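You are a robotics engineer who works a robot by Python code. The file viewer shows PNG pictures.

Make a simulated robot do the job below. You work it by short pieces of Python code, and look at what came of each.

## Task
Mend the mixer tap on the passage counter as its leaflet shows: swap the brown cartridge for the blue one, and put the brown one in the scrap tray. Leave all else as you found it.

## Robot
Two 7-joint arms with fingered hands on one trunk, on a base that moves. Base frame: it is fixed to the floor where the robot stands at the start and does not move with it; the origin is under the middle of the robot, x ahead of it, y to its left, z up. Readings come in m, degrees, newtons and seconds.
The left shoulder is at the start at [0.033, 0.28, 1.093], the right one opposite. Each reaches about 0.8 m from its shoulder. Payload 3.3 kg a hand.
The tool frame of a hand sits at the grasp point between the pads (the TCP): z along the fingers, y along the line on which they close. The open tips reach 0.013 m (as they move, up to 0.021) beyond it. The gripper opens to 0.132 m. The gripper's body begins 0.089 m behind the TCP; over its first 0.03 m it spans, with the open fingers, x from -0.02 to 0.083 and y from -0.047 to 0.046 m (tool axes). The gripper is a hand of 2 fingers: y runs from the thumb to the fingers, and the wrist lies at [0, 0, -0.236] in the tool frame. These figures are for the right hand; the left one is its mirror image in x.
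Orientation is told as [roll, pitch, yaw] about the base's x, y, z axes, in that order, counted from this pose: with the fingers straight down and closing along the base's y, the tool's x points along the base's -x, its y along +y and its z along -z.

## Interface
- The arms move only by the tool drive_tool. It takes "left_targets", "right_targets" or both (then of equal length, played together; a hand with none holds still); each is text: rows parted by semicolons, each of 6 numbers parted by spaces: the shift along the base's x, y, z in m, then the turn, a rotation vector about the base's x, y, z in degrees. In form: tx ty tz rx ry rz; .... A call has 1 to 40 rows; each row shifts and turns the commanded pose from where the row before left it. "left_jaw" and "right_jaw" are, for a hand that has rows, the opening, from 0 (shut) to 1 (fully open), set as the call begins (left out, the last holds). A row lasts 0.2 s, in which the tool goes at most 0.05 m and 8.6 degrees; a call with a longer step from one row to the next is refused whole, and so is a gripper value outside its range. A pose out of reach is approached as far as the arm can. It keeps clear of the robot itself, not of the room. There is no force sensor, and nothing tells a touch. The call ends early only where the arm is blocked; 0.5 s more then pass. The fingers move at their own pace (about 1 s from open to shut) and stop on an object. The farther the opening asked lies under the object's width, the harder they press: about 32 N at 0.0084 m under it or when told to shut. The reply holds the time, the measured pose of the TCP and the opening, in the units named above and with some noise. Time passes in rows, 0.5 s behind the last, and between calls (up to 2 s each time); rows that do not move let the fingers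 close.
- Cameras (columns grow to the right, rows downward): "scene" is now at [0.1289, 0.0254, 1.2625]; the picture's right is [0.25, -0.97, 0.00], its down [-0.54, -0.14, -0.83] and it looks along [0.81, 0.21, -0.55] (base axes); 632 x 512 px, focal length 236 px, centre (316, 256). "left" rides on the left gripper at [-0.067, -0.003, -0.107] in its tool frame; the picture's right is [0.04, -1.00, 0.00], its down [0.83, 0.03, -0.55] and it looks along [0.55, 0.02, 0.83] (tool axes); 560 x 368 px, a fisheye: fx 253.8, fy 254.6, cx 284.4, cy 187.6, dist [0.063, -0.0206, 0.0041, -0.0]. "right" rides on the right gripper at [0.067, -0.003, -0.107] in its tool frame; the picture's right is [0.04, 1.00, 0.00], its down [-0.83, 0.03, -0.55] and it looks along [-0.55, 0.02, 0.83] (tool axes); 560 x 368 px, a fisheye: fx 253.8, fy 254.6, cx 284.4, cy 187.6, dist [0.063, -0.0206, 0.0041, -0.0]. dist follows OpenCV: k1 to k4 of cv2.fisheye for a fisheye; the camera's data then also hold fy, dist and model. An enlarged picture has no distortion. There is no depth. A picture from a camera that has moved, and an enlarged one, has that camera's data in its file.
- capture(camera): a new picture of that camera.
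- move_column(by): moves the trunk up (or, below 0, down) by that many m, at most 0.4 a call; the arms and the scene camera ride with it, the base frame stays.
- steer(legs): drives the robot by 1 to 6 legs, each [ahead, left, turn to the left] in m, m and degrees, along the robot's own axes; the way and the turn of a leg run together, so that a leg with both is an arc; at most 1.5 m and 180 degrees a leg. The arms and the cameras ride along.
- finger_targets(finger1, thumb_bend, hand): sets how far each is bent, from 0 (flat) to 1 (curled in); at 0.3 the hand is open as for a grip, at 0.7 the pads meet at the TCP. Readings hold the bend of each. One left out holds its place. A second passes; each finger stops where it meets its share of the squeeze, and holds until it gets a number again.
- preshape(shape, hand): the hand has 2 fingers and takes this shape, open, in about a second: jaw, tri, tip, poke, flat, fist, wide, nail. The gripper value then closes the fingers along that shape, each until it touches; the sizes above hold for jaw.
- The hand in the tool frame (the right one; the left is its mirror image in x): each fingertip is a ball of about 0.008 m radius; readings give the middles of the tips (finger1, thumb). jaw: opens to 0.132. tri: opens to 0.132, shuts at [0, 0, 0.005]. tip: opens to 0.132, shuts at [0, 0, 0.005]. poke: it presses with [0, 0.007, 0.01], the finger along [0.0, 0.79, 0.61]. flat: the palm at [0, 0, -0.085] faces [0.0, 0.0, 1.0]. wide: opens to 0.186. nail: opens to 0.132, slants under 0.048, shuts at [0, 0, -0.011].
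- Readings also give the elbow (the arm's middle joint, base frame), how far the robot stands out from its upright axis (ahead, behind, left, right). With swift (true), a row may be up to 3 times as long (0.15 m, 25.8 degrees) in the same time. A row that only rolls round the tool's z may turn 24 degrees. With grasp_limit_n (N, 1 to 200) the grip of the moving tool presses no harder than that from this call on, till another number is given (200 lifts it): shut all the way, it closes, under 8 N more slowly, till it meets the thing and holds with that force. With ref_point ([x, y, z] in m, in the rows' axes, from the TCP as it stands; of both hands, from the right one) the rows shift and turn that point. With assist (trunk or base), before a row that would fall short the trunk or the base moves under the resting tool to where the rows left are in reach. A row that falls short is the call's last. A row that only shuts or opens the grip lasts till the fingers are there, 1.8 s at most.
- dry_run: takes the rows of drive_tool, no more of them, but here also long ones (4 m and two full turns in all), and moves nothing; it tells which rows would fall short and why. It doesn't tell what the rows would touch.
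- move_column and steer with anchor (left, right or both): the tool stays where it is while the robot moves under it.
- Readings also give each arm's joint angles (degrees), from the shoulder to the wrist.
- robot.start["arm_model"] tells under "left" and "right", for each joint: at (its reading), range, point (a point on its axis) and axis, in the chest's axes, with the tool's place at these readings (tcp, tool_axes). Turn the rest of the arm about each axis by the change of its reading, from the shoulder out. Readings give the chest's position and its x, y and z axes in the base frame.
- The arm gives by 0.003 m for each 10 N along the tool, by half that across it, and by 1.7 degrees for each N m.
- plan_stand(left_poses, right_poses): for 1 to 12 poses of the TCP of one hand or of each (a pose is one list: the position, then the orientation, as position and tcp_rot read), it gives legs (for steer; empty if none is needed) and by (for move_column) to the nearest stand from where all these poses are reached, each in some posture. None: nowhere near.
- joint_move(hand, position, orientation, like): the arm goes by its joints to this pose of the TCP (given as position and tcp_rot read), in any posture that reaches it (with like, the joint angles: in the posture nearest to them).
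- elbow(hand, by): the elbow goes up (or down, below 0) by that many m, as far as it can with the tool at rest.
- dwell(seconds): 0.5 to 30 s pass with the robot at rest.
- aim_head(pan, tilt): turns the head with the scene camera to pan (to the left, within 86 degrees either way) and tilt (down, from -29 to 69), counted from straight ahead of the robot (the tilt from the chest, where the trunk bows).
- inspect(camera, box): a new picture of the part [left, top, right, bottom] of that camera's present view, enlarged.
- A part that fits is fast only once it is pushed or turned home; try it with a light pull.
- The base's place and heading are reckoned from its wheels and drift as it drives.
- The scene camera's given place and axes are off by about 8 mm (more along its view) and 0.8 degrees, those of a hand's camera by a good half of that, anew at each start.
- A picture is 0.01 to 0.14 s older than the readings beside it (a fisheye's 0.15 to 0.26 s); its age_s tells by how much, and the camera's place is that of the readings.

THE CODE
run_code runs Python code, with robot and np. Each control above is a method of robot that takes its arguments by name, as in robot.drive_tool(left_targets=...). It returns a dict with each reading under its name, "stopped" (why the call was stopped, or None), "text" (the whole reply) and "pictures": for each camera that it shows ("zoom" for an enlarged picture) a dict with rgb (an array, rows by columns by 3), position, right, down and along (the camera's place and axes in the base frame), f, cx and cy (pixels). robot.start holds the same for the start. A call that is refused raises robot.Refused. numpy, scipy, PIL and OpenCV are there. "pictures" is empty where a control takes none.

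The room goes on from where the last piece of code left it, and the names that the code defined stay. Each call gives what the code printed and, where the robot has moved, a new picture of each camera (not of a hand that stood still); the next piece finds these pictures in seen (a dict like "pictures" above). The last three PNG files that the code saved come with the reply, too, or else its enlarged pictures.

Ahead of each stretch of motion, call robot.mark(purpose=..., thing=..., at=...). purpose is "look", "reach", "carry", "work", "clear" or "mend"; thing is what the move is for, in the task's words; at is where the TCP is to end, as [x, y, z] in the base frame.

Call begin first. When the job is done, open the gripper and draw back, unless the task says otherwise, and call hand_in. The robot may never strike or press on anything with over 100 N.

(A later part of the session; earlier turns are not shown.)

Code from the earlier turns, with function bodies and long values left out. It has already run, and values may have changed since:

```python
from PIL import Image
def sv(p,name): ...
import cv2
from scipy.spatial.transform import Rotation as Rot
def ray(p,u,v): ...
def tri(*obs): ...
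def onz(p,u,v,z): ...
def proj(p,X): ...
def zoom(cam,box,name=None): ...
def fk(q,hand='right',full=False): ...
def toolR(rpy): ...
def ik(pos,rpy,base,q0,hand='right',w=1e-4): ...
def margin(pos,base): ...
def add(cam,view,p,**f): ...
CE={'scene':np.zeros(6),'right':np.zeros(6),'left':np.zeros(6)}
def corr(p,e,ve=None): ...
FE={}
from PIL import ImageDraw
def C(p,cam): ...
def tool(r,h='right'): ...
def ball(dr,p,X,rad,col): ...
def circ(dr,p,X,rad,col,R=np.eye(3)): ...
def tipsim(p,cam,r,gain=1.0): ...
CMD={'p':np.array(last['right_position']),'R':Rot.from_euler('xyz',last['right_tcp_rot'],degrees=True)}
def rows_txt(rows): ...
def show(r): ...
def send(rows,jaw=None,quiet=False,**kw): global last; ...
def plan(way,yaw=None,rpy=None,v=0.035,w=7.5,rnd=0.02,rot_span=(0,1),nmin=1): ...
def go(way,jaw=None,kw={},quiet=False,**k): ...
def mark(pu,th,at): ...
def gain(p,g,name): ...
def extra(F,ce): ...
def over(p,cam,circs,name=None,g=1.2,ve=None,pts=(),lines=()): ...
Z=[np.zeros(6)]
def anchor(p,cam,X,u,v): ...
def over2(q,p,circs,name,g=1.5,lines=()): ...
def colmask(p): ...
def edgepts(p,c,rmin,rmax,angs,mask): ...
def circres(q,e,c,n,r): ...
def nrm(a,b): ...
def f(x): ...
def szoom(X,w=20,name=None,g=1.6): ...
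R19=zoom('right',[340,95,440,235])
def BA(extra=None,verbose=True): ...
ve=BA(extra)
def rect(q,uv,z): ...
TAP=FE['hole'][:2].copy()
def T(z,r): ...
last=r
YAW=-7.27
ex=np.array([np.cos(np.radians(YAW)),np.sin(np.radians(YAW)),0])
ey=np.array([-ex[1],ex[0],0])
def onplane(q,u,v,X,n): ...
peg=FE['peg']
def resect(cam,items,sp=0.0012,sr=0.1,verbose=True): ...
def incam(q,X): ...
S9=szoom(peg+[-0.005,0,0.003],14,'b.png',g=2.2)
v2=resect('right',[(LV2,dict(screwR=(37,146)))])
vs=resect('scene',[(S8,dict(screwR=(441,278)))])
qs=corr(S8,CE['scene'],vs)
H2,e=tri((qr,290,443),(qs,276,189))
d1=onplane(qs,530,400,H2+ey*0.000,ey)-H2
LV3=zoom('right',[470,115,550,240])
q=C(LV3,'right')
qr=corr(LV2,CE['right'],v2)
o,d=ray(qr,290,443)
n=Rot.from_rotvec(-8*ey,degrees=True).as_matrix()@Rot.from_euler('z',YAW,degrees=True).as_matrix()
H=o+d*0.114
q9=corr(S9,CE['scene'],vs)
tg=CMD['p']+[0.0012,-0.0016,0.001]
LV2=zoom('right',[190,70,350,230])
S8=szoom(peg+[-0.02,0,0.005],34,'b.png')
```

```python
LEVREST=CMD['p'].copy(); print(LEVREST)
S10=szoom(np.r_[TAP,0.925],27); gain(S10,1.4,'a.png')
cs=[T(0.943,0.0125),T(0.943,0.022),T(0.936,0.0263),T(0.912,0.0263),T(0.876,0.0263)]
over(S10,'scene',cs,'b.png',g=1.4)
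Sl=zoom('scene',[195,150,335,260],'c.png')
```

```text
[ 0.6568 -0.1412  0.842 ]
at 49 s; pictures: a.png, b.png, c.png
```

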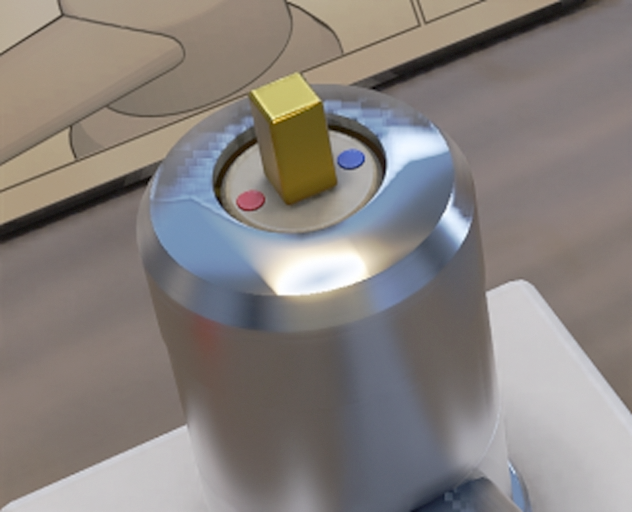

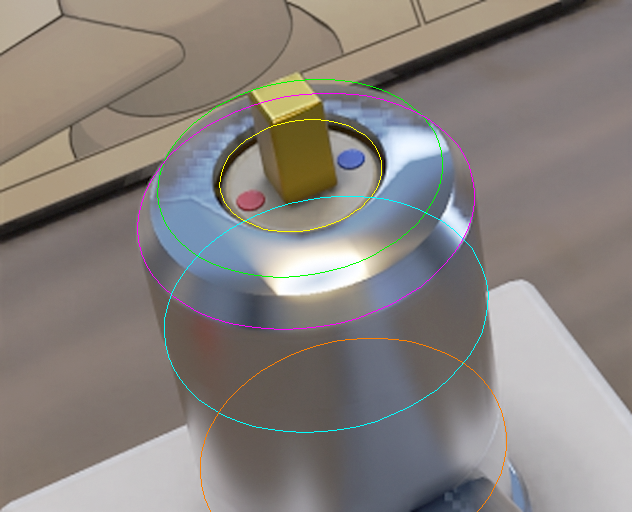

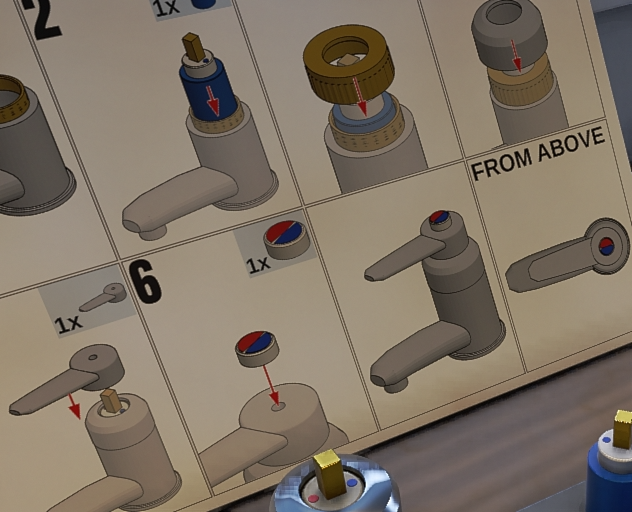

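```python
mark('clear','lever',CMD['p']+[0,0,0.05])
r=send(Z*2+plan([CMD['p']+[0,0,0.035]],v=0.02),jaw=0.42,quiet=True)
tg=np.r_[TAP+[0.0002,0.0008],0.9290]
mark('reach','dome cover',tg)
r=send(plan([[0.66,-0.115,0.975],[tg[0],tg[1],1.0],tg],v=0.04,rnd=0.035)+Z*2,jaw=0.54); print(r['right_fingertips'],r['right_bend'])
R12=zoom('right',[170,90,370,290]); tipsim(R12,'right',last,1.3).save('a.png')
S8=szoom(np.r_[TAP,0.935],42,'b.png')
S9=szoom(peg+[-0.02,0,0.005],34,'c.png')
```

```text
t 55.1 stop None pos [0.6782, 0.1257, 0.9281] rot [-0.1, 0.1, -7.2] w 0.0718 q [135.2, 18.6, -118.3, 103.4, -67.8, 34.8, 88.8] | meas-cmd [-0.5  0.9 -0.9]
[[0.0003, 0.0433, 0.0055], [0.0003, -0.0446, 0.0051]] [0.48, 0.49]
at 55 s; pictures: scene, right, a.png, b.png, c.png
```

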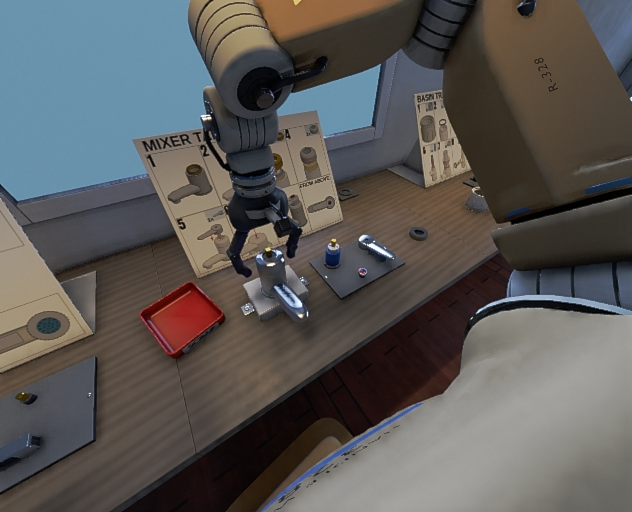

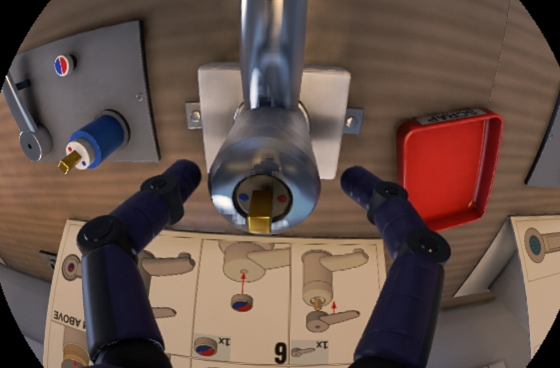

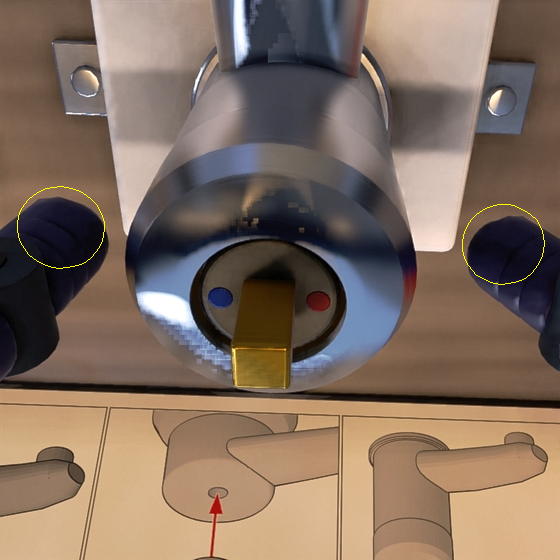

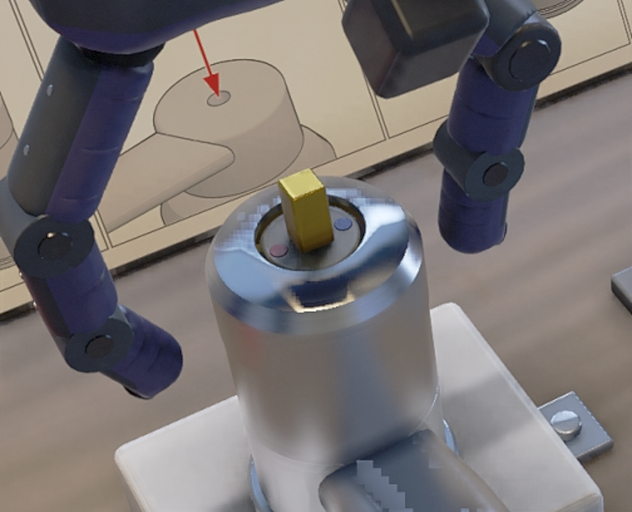

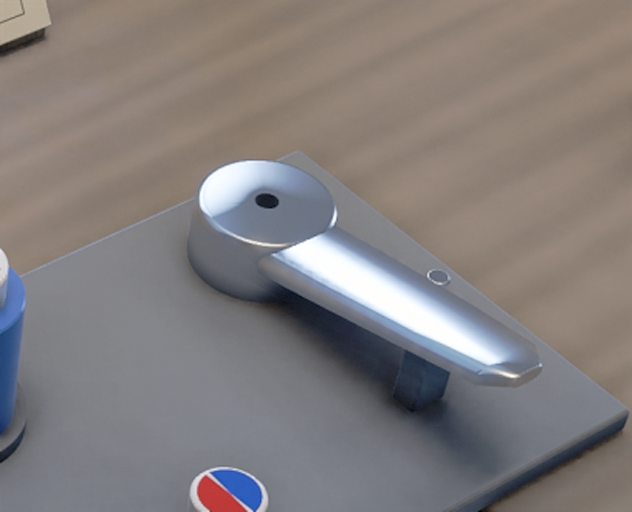

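```python
add('right','r7',R12,tsR=(85,81),tsL=(501,101),ostem=(261,367),ored=(318,301),oblue=(220,297))
add('scene','s7',S8,ostem=(302,183),ored=(279,251),oblue=(343,225),tsR=(566,424))
add('scene','s8',S10,ostem=(286,97),ored=(250,200),oblue=(350,159))
r=send([np.r_[-0.0002,-0.0018,0,0,0,0]]+Z*4,jaw=0.0,grasp_limit_n=200); print(r['right_fingertips'],r['right_bend'])
DOMEGRIP=CMD['p'].copy(); print(DOMEGRIP)
DM0=zoom('right',[170,90,370,290]); gain(DM0,1.3,'a.png')
mark('work','dome cover',CMD['p']+[0,0,0.008])
r=send([np.r_[0,0,0.004,0,0,0]]*2+Z*1); print(r['right_fingertips'])
DM1=zoom('right',[170,90,370,290]); gain(DM1,1.3,'b.png')
S8=szoom(np.r_[TAP,0.935],42,'c.png')
```

```text
t 56.6 stop None pos [0.679, 0.1235, 0.9269] rot [-0.1, 0.1, -7.2] w 0.0465 q [135.2, 18.9, -118.5, 103.6, -67.8, 34.6, 88.7] | meas-cmd [ 0.5  0.5 -2.1]
[[-0.0003, 0.0318, 0.0047], [0.0009, -0.0296, 0.0039]] [0.56, 0.56]
[0.6785 0.123  0.929 ]
t 57.5 stop None pos [0.6786, 0.1222, 0.9362] rot [0.0, 0.1, -7.2] w 0.0465 q [136.2, 18.9, -118.1, 103.1, -68.6, 35.9, 88.1] | meas-cmd [ 0.1 -0.8 -0.8]
[[-0.0003, 0.0318, 0.0047], [0.0009, -0.0296, 0.0039]]
at 58 s; pictures: scene, right, a.png, b.png, c.png
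```

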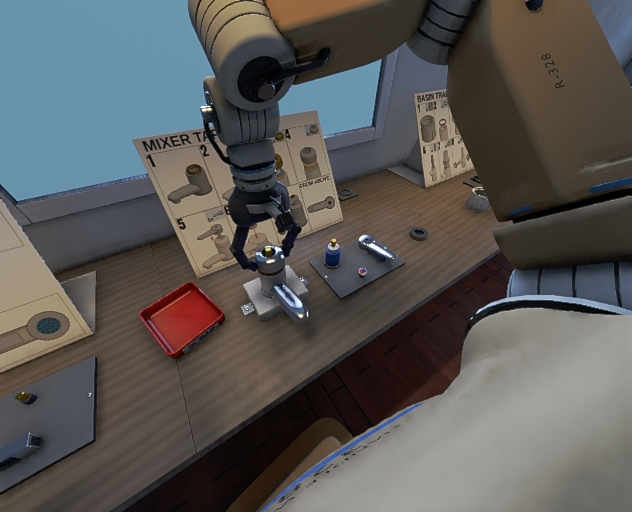

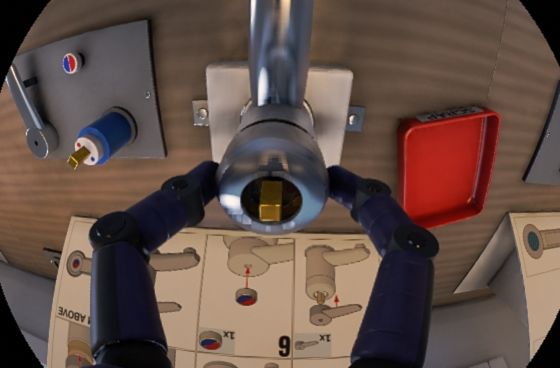

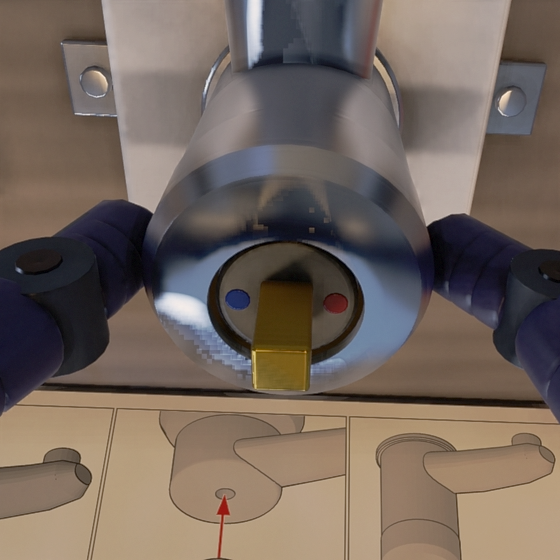

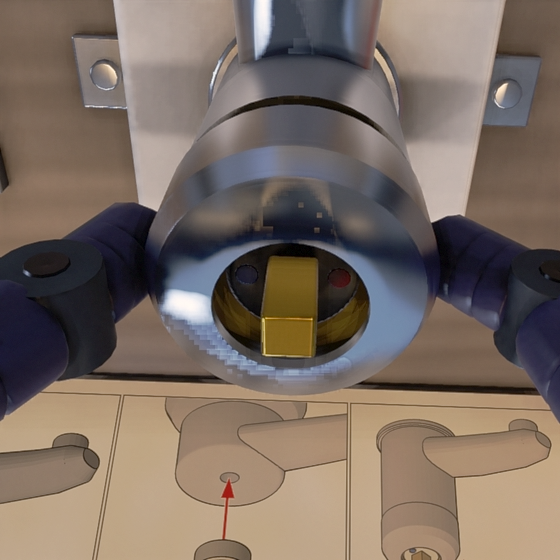

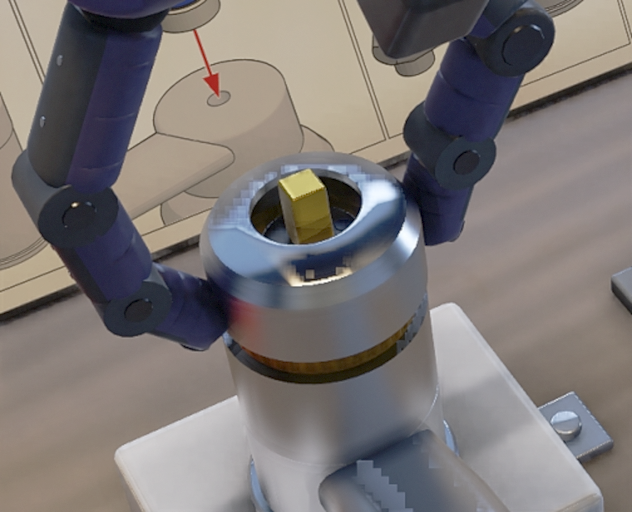

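```python
qs=C(S8,'scene')
def zat(q,u,v,r,c=None):
    c=TAP if c is None else c
    o,d=ray(q,u,v); w=o[:2]-c; a=d[:2]@d[:2]; b=w@d[:2]; s=(-b-np.sqrt(b*b-a*(w@w-r*r)))/a; return (o+d*s)[2]
print('dome bottom now',zat(qs,315,362,0.0263),'body top',zat(qs,320,382,0.0263),'shoulder',zat(qs,305,309,0.0263))
q=corr(R19,CE['right'],ve['r5']); a=onz(q,244,88,FE['cNL'][2]); 
for z in (0.826,0.825,0.824,0.823): print(z,proj(q,np.r_[FE['cNL'][:2],z]))
sp=np.array([0.612,0.25])
tg=np.r_[sp,0.84]
rows=plan([np.r_[CMD['p'][:2],0.985],[0.635,0.225,0.985],[sp[0],sp[1],0.9],tg],v=0.035,rnd=0.03)
print(len(rows),robot.dry_run(right_targets=rows_txt(rows))['text'])
```

```text
dome bottom now 0.9260177540323347 body top 0.9187211088553607 shoulder 0.9444673468985516
0.826 [239.0319  83.4817]
0.825 [237.1706  82.0253]
0.824 [235.3278  80.5834]
0.823 [233.5032  79.1559]
11 every row is in reach
right fingertips at the last pose, as now bent (base frame): [[0.615, 0.282, 0.834], [0.607, 0.22, 0.835]]
at 58 s; pictures: scene
```

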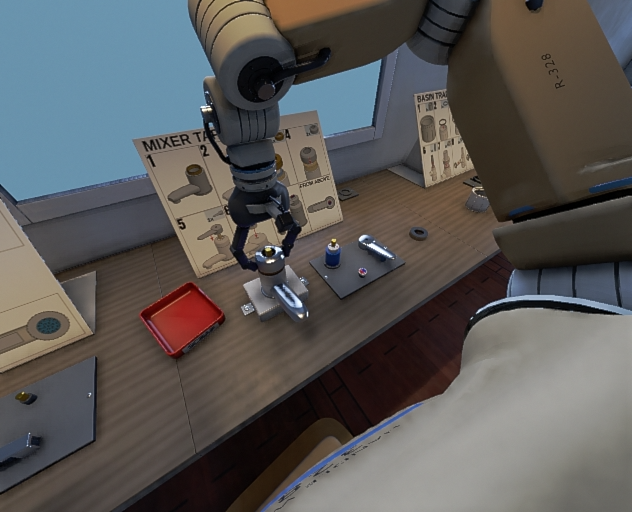

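```python
tg=np.r_[sp,0.8365]
mark('carry','dome cover',tg)
rows=plan([np.r_[CMD['p'][:2],0.992],[0.63,0.235,0.985],[sp[0],sp[1],0.9],[sp[0],sp[1],0.85]],v=0.03,rnd=0.03)
rows+=[np.r_[0,0,-0.006,0,0,0],np.r_[0,0,-0.0045,0,0,0],np.r_[0,0,-0.003,0,0,0]]
r=send(rows+Z*1); print(r['right_fingertips'])
DM2=zoom('right',[170,90,370,290]); gain(DM2,1.3,'a.png')
S8=szoom(np.r_[sp,0.84],42,'b.png')
S10=szoom(np.r_[TAP,0.93],24,'c.png',g=1.3)
```

```text
t 61.2 stop None pos [0.6127, 0.2504, 0.8356] rot [-0.1, 0.1, -7.2] w 0.0465 q [122.3, -0.9, -111.7, 107.9, -60.4, 20.7, 115.7] | meas-cmd [ 0.7  0.4 -0.9]
[[-0.0003, 0.0318, 0.0047], [0.0009, -0.0296, 0.0039]]
at 61 s; pictures: scene, right, a.png, b.png, c.png
```

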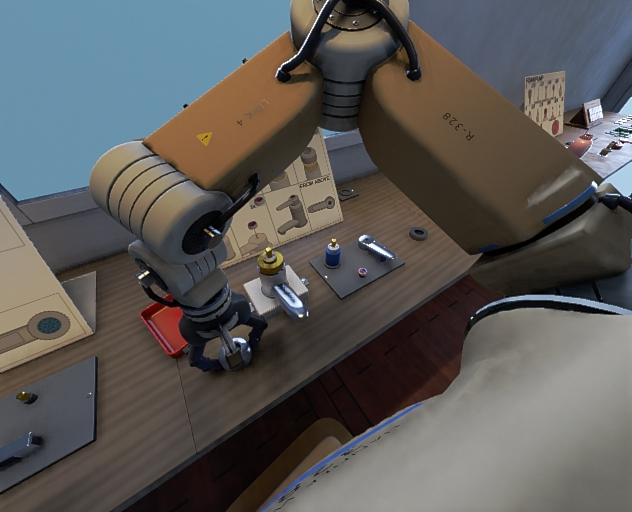

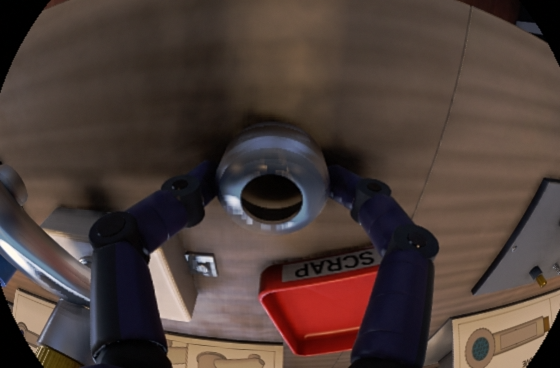

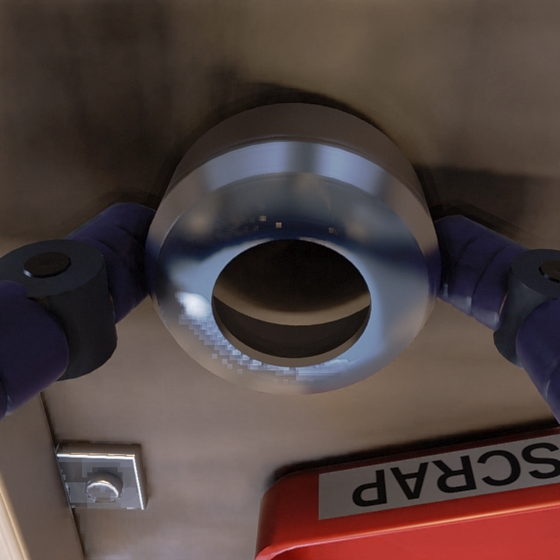

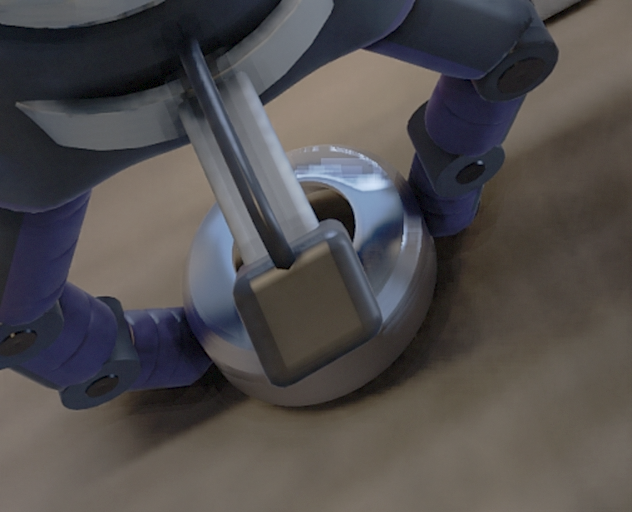

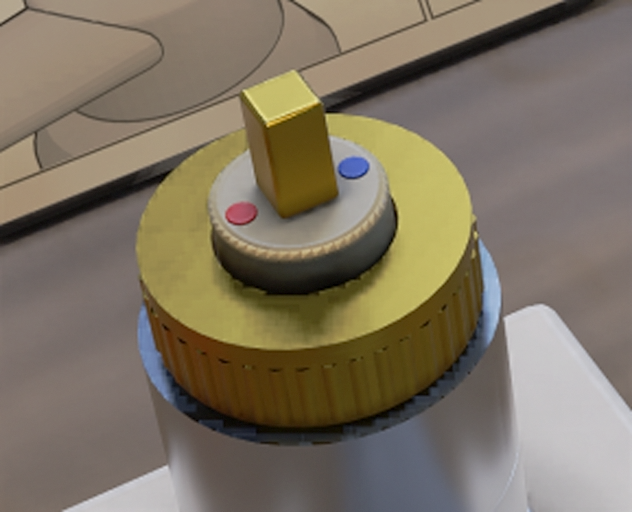

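```python
qs=anchor(S10,'scene',np.r_[TAP,0.9585],283,95)
qs=C(S10,'scene'); print('stem top z',onplane(qs,283,95,np.r_[TAP,0],ex), 'dots',onplane(qs,297,190,np.r_[TAP,0],ex))
cs=[T(0.9335,0.0235),T(0.9195,0.0235),T(0.9187,0.0263),T(0.9335,0.013),T(0.9405,0.012)]
over(S10,'scene',cs,'a.png',g=1.3)
NUT=np.r_[TAP+[0,-0.0003],0.930]
r_up=plan([CMD['p']+[0,0,0.09],[0.66,0.17,1.0],np.r_[NUT[:2],0.985],NUT],yaw=-82,v=0.035,rnd=0.04,rot_span=(0.25,0.85),w=8.3)
print(len(r_up),robot.dry_run(right_targets=rows_txt(r_up+[np.r_[0,0,0,0,0,80]]*4))['text'])
```

```text
stem top z [0.6785 0.1238 0.9599] dots [0.6785 0.1243 0.9422]
20 every row is in reach
right fingertips at the last pose, as now bent (base frame): [[0.705, 0.107, 0.925], [0.652, 0.14, 0.926]]
at 61 s; pictures: scene, a.png
```

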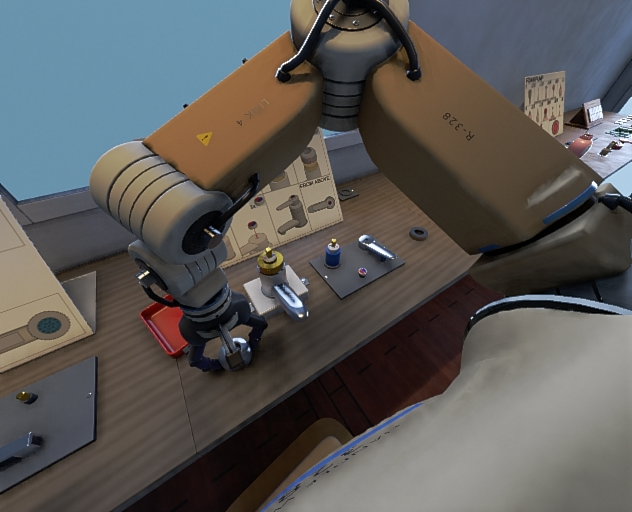

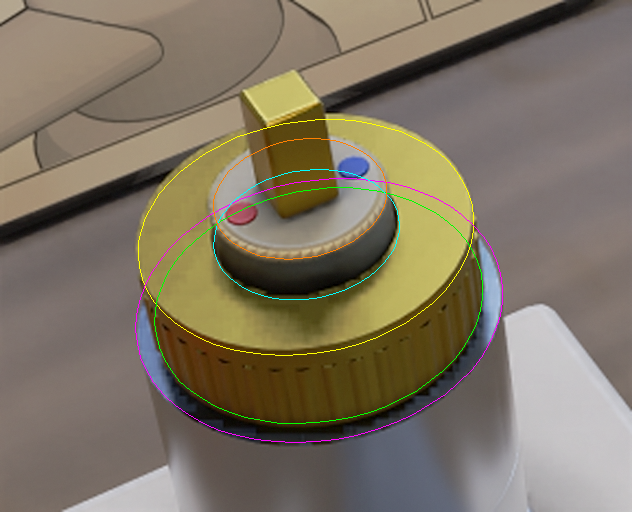

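```python
NUTREF=S10
mark('carry','dome cover',CMD['p']+[0,0,-0.0012])
r=send([np.r_[0,0,-0.0012,0,0,0]]); DOMEREST=CMD['p'].copy(); print(DOMEREST)
mark('clear','dome cover',CMD['p']+[0,0,0.03])
r=send(Z*2+plan([CMD['p']+[0,0,0.03]],v=0.02),jaw=0.52,quiet=True)
mark('reach','brass nut',NUT)
rows=plan([CMD['p']+[0,0,0.08],[0.655,0.18,1.0],np.r_[NUT[:2],0.99],NUT],yaw=-80,v=0.035,rnd=0.04,rot_span=(0.15,0.85),w=8.3)
r=send(rows+Z*2,jaw=0.49); print(r['right_fingertips'],[l for l in r['text'].split('\n') if 'allow' in l])
R12=zoom('right',[170,90,370,290]); tipsim(R12,'right',last,1.3).save('a.png')
S8=szoom(np.r_[TAP,0.935],42,'b.png')
```

```text
t 61.7 stop None pos [0.6114, 0.2503, 0.8332] rot [-0.1, 0.1, -7.2] w 0.0465 q [122.2, -0.8, -111.8, 108.1, -60.3, 20.5, 115.8] | meas-cmd [-0.6  0.3 -2.1]
[0.612  0.25   0.8353]
t 67.5 stop None pos [0.6766, 0.1236, 0.9296] rot [-0.1, -0.1, -80.1] w 0.0637 q [134.2, 19.4, -116.7, 103.8, -69.5, 34.0, 161.4] | meas-cmd [-1.9 -0.1 -0.4]
[[0.0001, 0.0401, 0.0056], [0.0007, -0.0406, 0.005]] ["right joints allow a turn about the tool's z of: [10.0, -340.0]"]
at 68 s; pictures: scene, right, a.png, b.png
```

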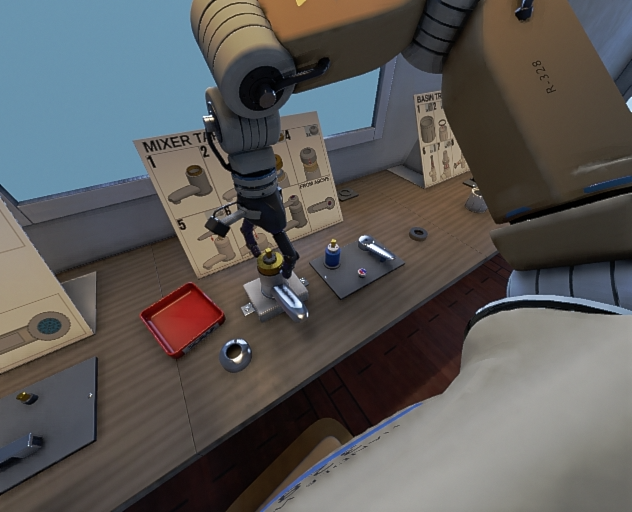

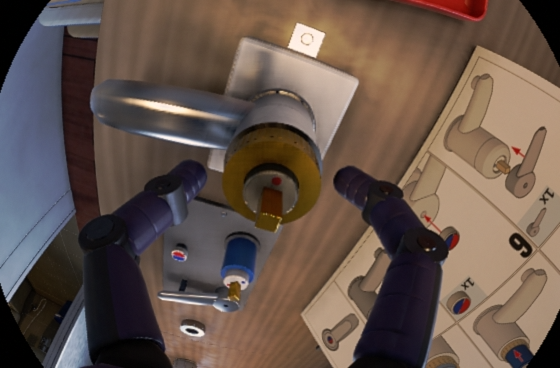

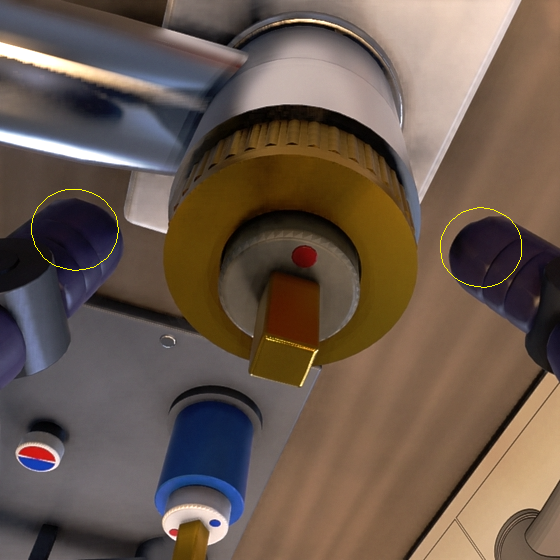

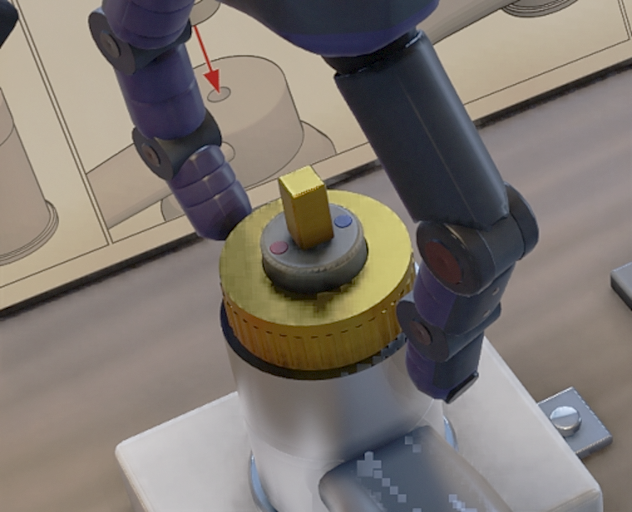

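```python
add('right','r8',R12,ostem=(284,362),ored=(304,256),screwL=(168,341),red=(174,532),blue=(215,523))
add('scene','s9',S8,ostem=(302,180),ored=(278,247),oblue=(342,221),tsR=(565,419))
add('scene','s10',NUTREF,ostem=(283,95),ored=(241,213),oblue=(353,167))
R13=zoom('right',[275,15,345,75]); gain(R13,0.6,'a.png')
q=C(R13,'right'); print(proj(q,FE['tsL']))
_extra=extra
def extra(F,ce): return np.r_[_extra(F,ce),(F['ored'][2]-F['oblue'][2])/.0002,((F['ored']+F['oblue'])[:2]/2-F['ostem'][:2])/.0002,((F['red']+F['blue'])[:2]/2-F['stem'][:2])/.0002]
ve=BA(extra)
```

```text
[239.734  253.5234]
cost 34.87577418999434 435 odo [-0.0024 -0.0007  0.0012]
scene [-2.5  2.4 -4.3] [ 0.89  0.08 -0.09] +- [1.4 1.2 1.5] [0.13 0.16 0.12]
right [ 6.9 -0.9  2.4] [ 0.01  0.06 -0.26] +- [0.6 0.7 1.1] [0.09 0.11 0.14]
blue [ 0.676  -0.0269  0.8851] [0.8 0.8 1.2]
cFL [0.7083 0.0085 0.8291] [0.8 0.7 1.2]
cFR [ 0.6836 -0.1896  0.829 ] [1.1 1.2 1.3]
cNL [0.5806 0.0247 0.8287] [0.8 0.7 1.2]
cNR [ 0.5556 -0.1727  0.829 ] [1.1 1.1 1.2]
cap [0.6786 0.1237 0.9742] [0.7 0.6 1. ]
hole [0.6786 0.1238 0.9672] [0.7 0.6 1.1]
nailF4 [0.6766 0.1453 0.9998] [0.8 0.6 1.1]
oblue [0.6775 0.1155 0.9422] [0.7 0.6 1.1]
ored [0.6796 0.1324 0.9422] [0.7 0.6 1.1]
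ostem [0.6786 0.1238 0.9599] [0.7 0.6 1.1]
peg [ 0.6591 -0.1409  0.84  ] [1.  1.1 1.3]
red [ 0.6616 -0.0361  0.8851] [0.8 0.8 1.1]
ring [ 0.5947 -0.0573  0.8376] [0.9 0.9 1.3]
screwL [0.6439 0.01   0.8303] [0.8 0.7 1.2]
screwR [ 0.6201 -0.1747  0.8303] [1.1 1.1 1.2]
sq [ 0.594  -0.1326  0.8503] [1.  1.  1.2]
stem [ 0.6688 -0.0315  0.9027] [0.8 0.8 1.1]
tipF4 [0.6807 0.1485 1.0077] [0.7 0.6 0.8]
tipT4 [0.6756 0.102  1.007 ] [0.7 0.6 0.8]
tsL [0.687  0.1904 0.8277] [0.7 0.6 1.2]
tsR [0.6699 0.0572 0.8277] [0.7 0.7 1.2]
r0 [-0.4 -0.2  0.5] [-0.    0.   -0.03]
r1 [-0.5 -0.5 -0. ] [-0.04  0.04 -0.04]
r2 [-0.1  0.3 -0.2] [ 0.01  0.04 -0.  ]
r3 [0.1 0.1 0.2] [ 0.01 -0.02  0.01]
r4 [ 0.3  0.3 -0.2] [ 0.04 -0.01 -0.03]
r5 [ 0.3  0.6 -0.2] [-0.04  0.01  0.1 ]
r6 [ 0.7 -1.   0.4] [-0.02 -0.08  0.02]
r7 [-0.1  0.5 -0.4] [0.04 0.01 0.02]
r8 [-0.2  0.1 -0.1] [-0.01  0.01 -0.01]
s0 [0.1 0.  0.1] [ 0.01 -0.02  0.01]
s1 [-0.1  0.  -0. ] [ 0.    0.01 -0.01]
s10 [-0.  0. -0.] [0. 0. 0.]
s2 [0.1 0.1 0. ] [ 0.   -0.01  0.01]
s3 [-0.1  0.  -0.1] [ 0.    0.01 -0.  ]
s4 [-0.   0.1 -0.1] [0.01 0.01 0.01]
s6 [-0. -0.  0.] [-0.    0.   -0.01]
s7 [ 0.1 -0.   0.1] [-0.   -0.01  0.  ]
s8 [ 0. -0.  0.] [-0. -0. -0.]
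s9 [-0.  -0.1  0. ] [-0.01  0.   -0.01]
at 68 s; pictures: a.png
```

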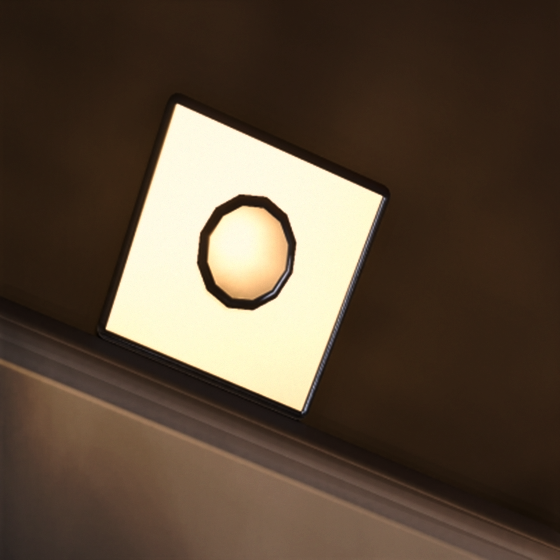

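```python
TAP=FE['hole'][:2].copy()
r=send([np.r_[0.001,0,0,0,0,0]]+Z*4,jaw=0.0,grasp_limit_n=200); print(r['right_fingertips'])
NUTGRIP=CMD['p'].copy(); print(NUTGRIP)
N0=zoom('right',[205,105,335,235]); gain(N0,1.5,'a.png')
def roll(deg,pitch=0.0,step=16):
    n=int(np.ceil(abs(deg)/step))+1; w=np.ones(n); w[0]=w[-1]=0.5
    if n==1: w[0]=1
    w=w/w.sum()*deg
    return [np.r_[0,0,pitch*a/360,0,0,a] for a in w]
mark('work','brass nut',CMD['p']+[0,0,0.001])
r=send(roll(120,0.003,step=13)+Z*2,swift=True); print(r['right_fingertips'])
N1=zoom('right',[205,105,335,235]); gain(N1,1.5,'b.png')
S10=szoom(np.r_[TAP,0.93],24); over(S10,'scene',[T(0.9345,0.0235),T(0.919,0.0235),T(0.9187,0.0263)],'c.png',g=1.3)
```

```text
t 69.7 stop None pos [0.6779, 0.1233, 0.9296] rot [-0.1, -0.1, -80.2] w 0.041 q [134.1, 19.4, -116.7, 103.5, -69.6, 34.0, 161.4] | meas-cmd [-1.6 -0.4 -0.4]
[[0.0, 0.0277, 0.0055], [0.0003, -0.0288, 0.0037]]
[0.6795 0.1237 0.93  ]
t 72.6 stop None pos [0.6789, 0.1243, 0.9288] rot [0.2, -0.2, 40.2] w 0.041 q [141.3, 16.0, -128.2, 105.1, -56.3, 38.1, 44.8] | meas-cmd [-0.6  0.6 -2.2]
[[0.0, 0.0277, 0.0055], [0.0001, -0.0281, 0.0042]]
at 73 s; pictures: scene, right, a.png, b.png, c.png
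```

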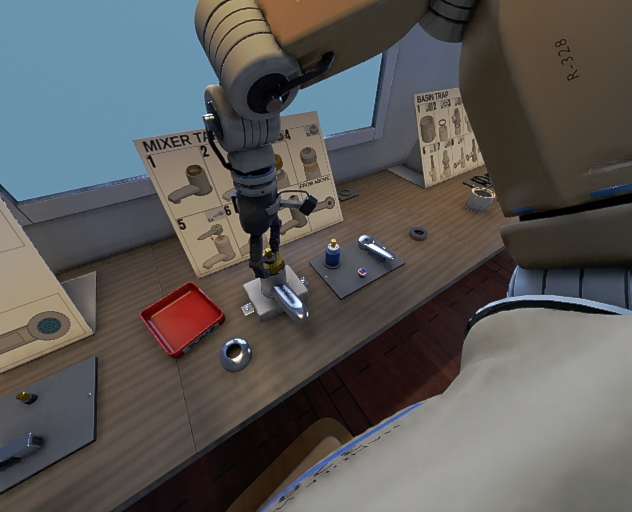

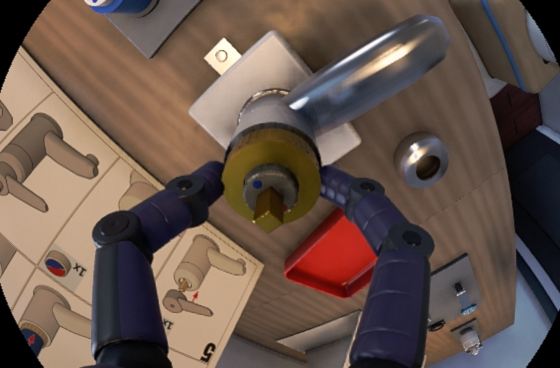

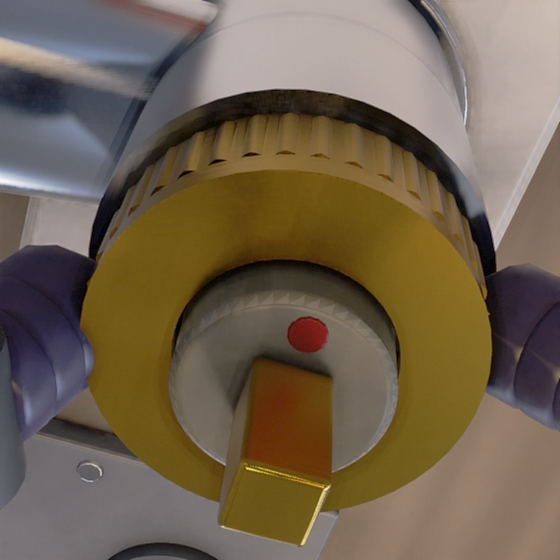

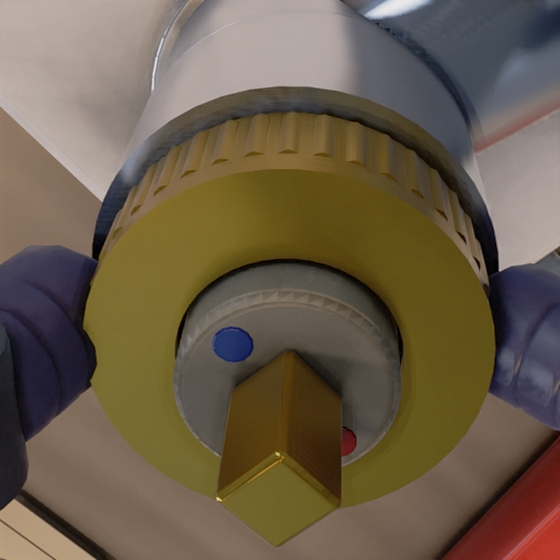

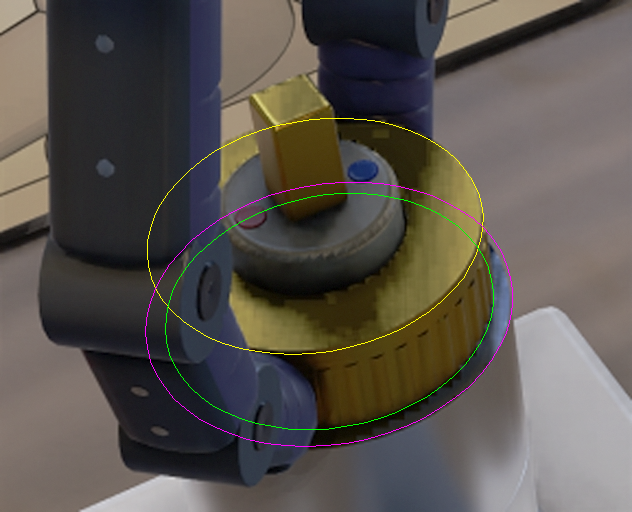

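```python
def profile(p,cam,az,r,z0,z1,ve=None,span=10,anchorpt=None):
    q=corr(p,CE[cam],ve) if anchorpt is None else anchor(p,cam,*anchorpt)
    zs=np.arange(z0,z1,0.0001); out=[]
    for a in np.radians(np.arange(az-span,az+span+.1,1)):
        uv=np.array([proj(q,[TAP[0]+r*np.cos(a),TAP[1]+r*np.sin(a),z]) for z in zs]).astype(np.float32)
        out.append(cv2.remap(p['rgb'],uv[None,:,0],uv[None,:,1],cv2.INTER_LINEAR)[0])
    return zs,np.array(out)
def strips(lst,name):
    ims=[]
    for zs,a in lst: ims+=[cv2.resize(np.transpose(a,(1,0,2))[::-1],None,fx=6,fy=2,interpolation=cv2.INTER_LINEAR),np.zeros((2*len(zs),8,3),np.uint8)]
    im=np.concatenate(ims,1); im=np.clip(255*(im/255.)**(1/1.5),0,255).astype(np.uint8); im=Image.fromarray(im); dr=ImageDraw.Draw(im)
    for i,z in enumerate(zs):
        if abs(z*1000/2-round(z*1000/2))<0.02: y=2*(len(zs)-1-i); dr.line([(0,y),(12,y)],fill=(255,0,0)); dr.text((14,y-5),'%.3f'%z,fill=(255,255,255))
    im.save(name)
A0=profile(NUTREF,'scene',185,0.0235,0.912,0.942,anchorpt=(FE['oblue'],353,167),span=14)
A1=profile(S10,'scene',185,0.0235,0.912,0.942,anchorpt=(FE['oblue'],362,171),span=14)
strips([A0,A1],'a.png')
```

```text
at 73 s; pictures: a.png
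```

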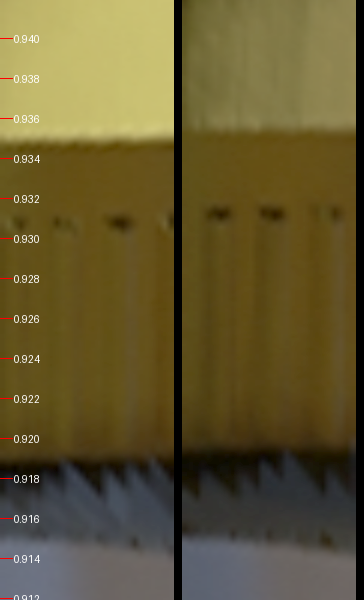

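```python
print([l for l in last['text'].split('\n') if 'allow' in l])
mark('work','brass nut',CMD['p']+[0,0,0.001])
r=send(roll(205,0.0018,step=18)+Z*1,swift=True); print(r['right_fingertips'],[l for l in r['text'].split('\n') if 'allow' in l])
N1=zoom('right',[205,105,335,235]); gain(N1,1.5,'b.png')
S10=szoom(np.r_[TAP,0.93],24); over(S10,'scene',[T(0.9349,0.0235),T(0.919,0.0235),T(0.9187,0.0263)],'c.png',g=1.3)
```

```text
["right joints allow a turn about the tool's z of: [130.0, -220.0]"]
t 75.5 stop None pos [0.6785, 0.1243, 0.9314] rot [-0.2, 0.0, -114.8] w 0.0405 q [143.4, 14.5, -131.7, 105.6, -51.9, 39.3, -158.7] | meas-cmd [-1.   0.6 -0.6]
[[0.0, 0.0277, 0.0055], [0.0002, -0.0283, 0.0033]] ["right joints allow a turn about the tool's z of: [340.0, -20.0]"]
at 75 s; pictures: scene, right, b.png, c.png
```

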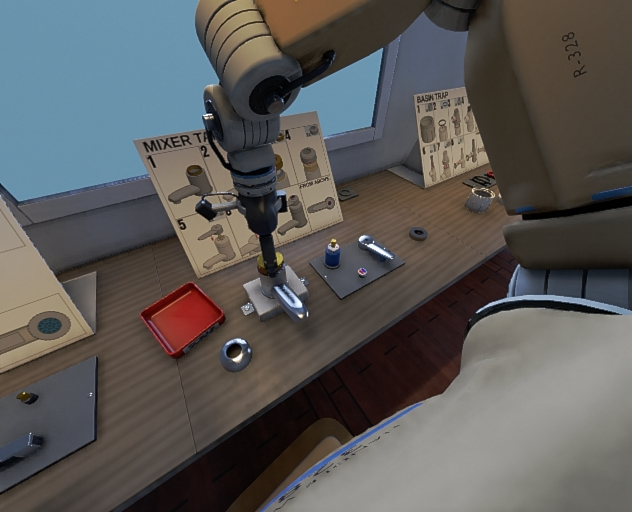

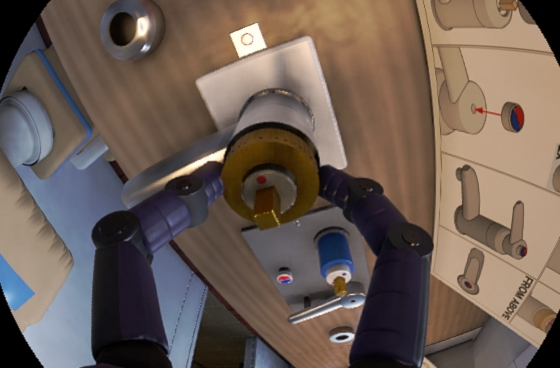

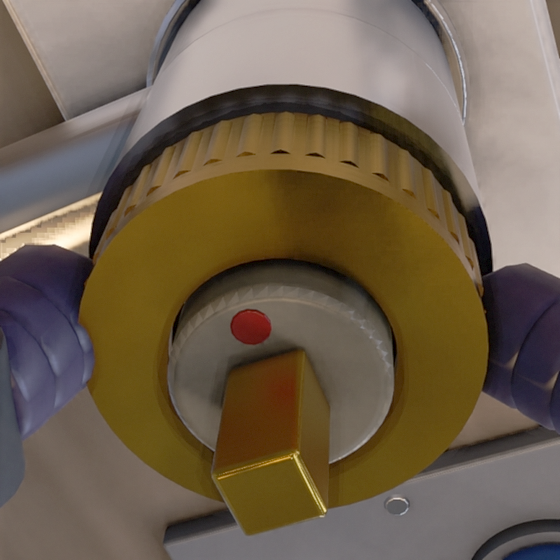

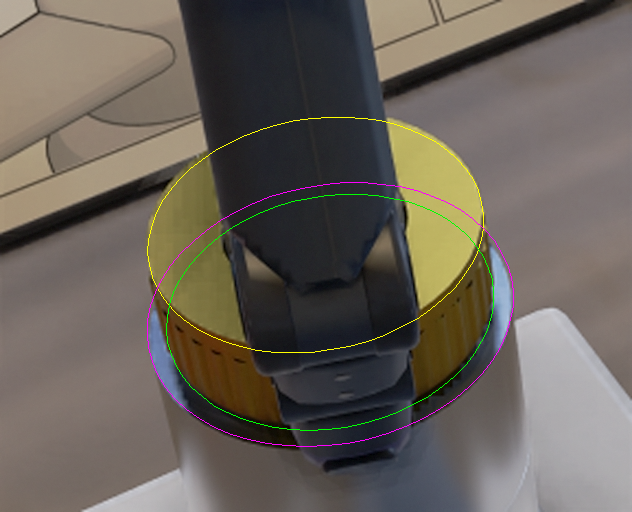

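```python
mark('work','brass nut',CMD['p']+[0,0,0.003])
r=send([np.r_[0,0,0.003,0,0,0]]+Z*1); print(r['right_fingertips'])
N2=zoom('right',[205,105,335,235]); gain(N2,1.5,'b.png')
S10=szoom(np.r_[TAP,0.93],24); over(S10,'scene',[T(0.9349,0.0235),T(0.919,0.0235),T(0.9187,0.0263)],'c.png',g=1.3)
```

```text
t 75.9 stop None pos [0.6781, 0.123, 0.9305] rot [-0.3, 0.0, -114.7] w 0.0403 q [143.5, 14.6, -131.7, 105.6, -51.9, 39.5, -158.8] | meas-cmd [-1.4 -0.7 -4.5]
[[0.0, 0.0277, 0.0055], [0.0002, -0.0283, 0.0033]]
at 76 s; pictures: scene, b.png, c.png
```

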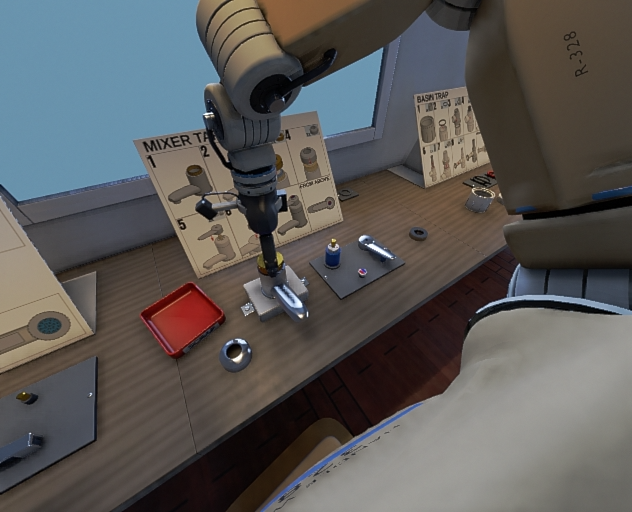

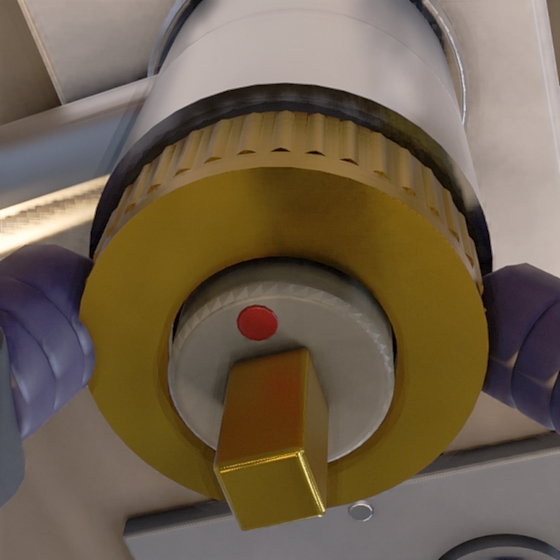

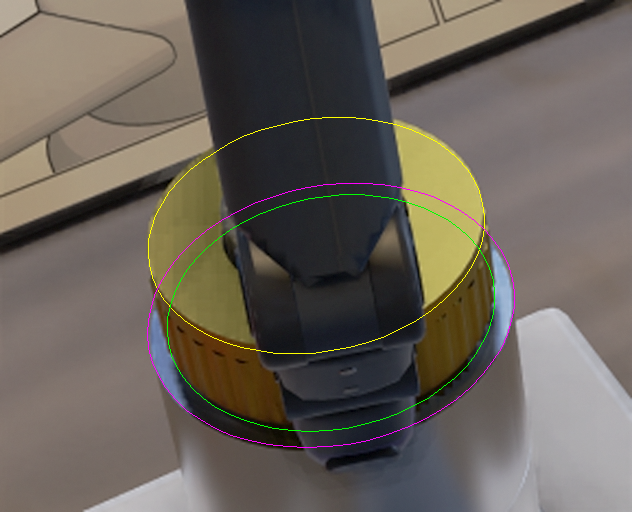

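```python
def stroke_off(zgrip,deg=325,lift=0.002):
    mark('reach','brass nut',np.r_[CMD['p'][:2],zgrip])
    send([np.r_[0,0,zgrip-CMD['p'][2],0,0,0]]+Z*1+roll(-325,0,step=23),jaw=0.46,quiet=True)
    r=send(Z*4,jaw=0.0)
    mark('work','brass nut',CMD['p']+[0,0,lift+0.0015*deg/360])
    rows=roll(deg,0.0015+lift*360/deg,step=20)
    r=send(rows+Z*2,swift=True); print(r['right_fingertips'])
    return r
r=stroke_off(0.9313)
N2=zoom('right',[205,105,335,235]); gain(N2,1.5,'b.png')
S10=szoom(np.r_[TAP,0.93],24); over(S10,'scene',[T(0.9349,0.0235),T(0.919,0.0235),T(0.9187,0.0263)],'c.png',g=1.3)
```

```text
t 81.7 stop None pos [0.6789, 0.1226, 0.9307] rot [-0.3, -0.1, -80.2] w 0.0411 q [132.2, 19.8, -113.9, 102.1, -73.3, 33.3, 159.5] | meas-cmd [-0.6 -1.1 -0.6]
t 85.8 stop None pos [0.6784, 0.1221, 0.9324] rot [-0.1, -0.1, -114.7] w 0.0404 q [143.7, 14.6, -131.7, 105.6, -52.1, 39.6, -158.9] | meas-cmd [-1.1 -1.6 -2.3]
[[0.0001, 0.0268, 0.0051], [-0.0005, -0.0277, 0.0045]]
at 86 s; pictures: scene, b.png, c.png
```

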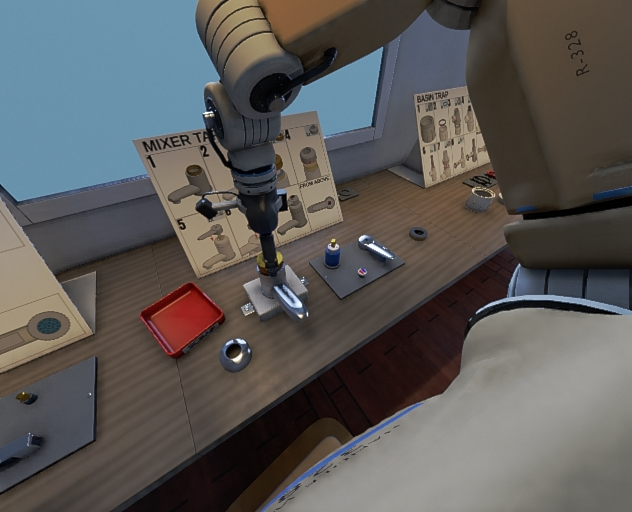

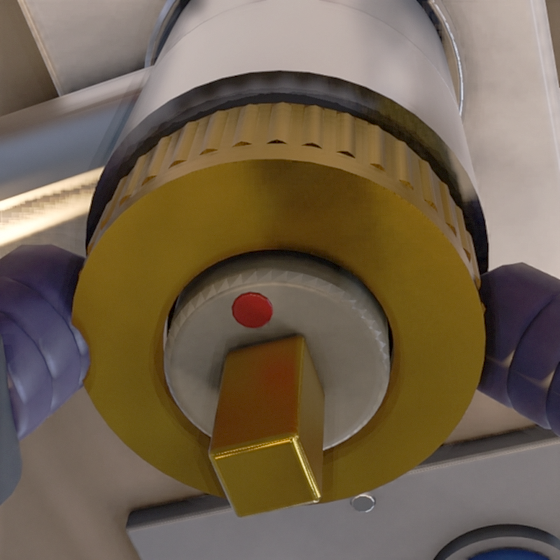

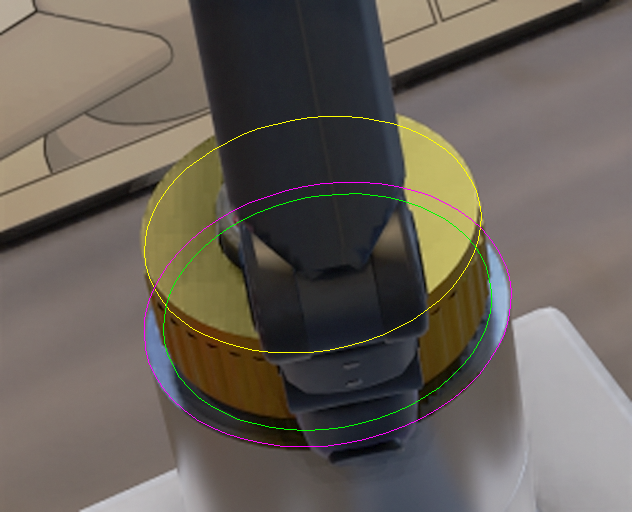

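```python
def nutstrip(p,azs=(115,205),name='a.png',z1=0.948):
    strips([profile(NUTREF,'scene',az,0.0235,0.912,z1,span=10) for az in azs]+[profile(p,'scene',az,0.0235,0.912,z1,span=10) for az in azs],name)
nutstrip(S10)
```

```text
at 86 s; pictures: a.png
```

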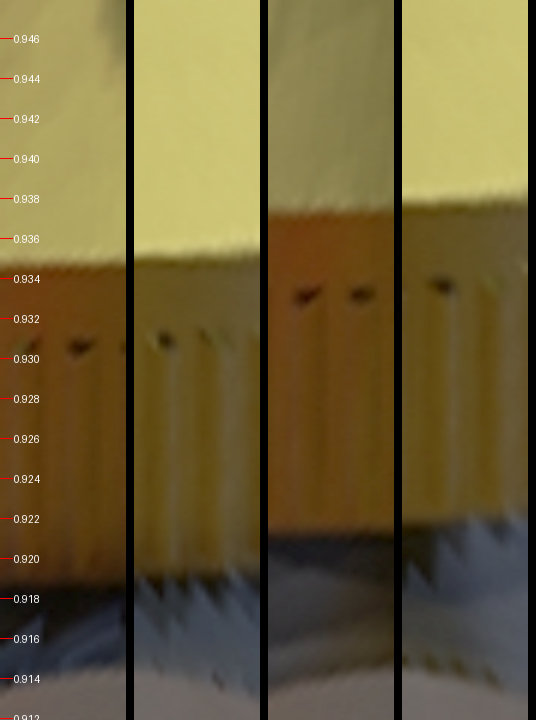

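```python
r=stroke_off(0.9327)
N2=zoom('right',[205,105,335,235]); gain(N2,1.5,'b.png')
S10=szoom(np.r_[TAP,0.93],24); gain(S10,1.3,'c.png'); nutstrip(S10)
```

```text
t 91.4 stop None pos [0.6769, 0.1219, 0.9315] rot [-0.1, 0.1, -80.0] w 0.041 q [132.6, 20.2, -113.6, 102.5, -73.3, 33.4, 159.5] | meas-cmd [-2.6 -1.8 -1.2]
t 95.5 stop None pos [0.6766, 0.1229, 0.9336] rot [0.1, -0.2, -114.8] w 0.0403 q [143.7, 14.6, -131.4, 105.7, -52.6, 39.6, -158.9] | meas-cmd [-2.9 -0.8 -2.5]
[[0.0002, 0.0271, 0.0045], [0.0001, -0.0272, 0.0035]]
at 96 s; pictures: scene, b.png, c.png, a.png
```

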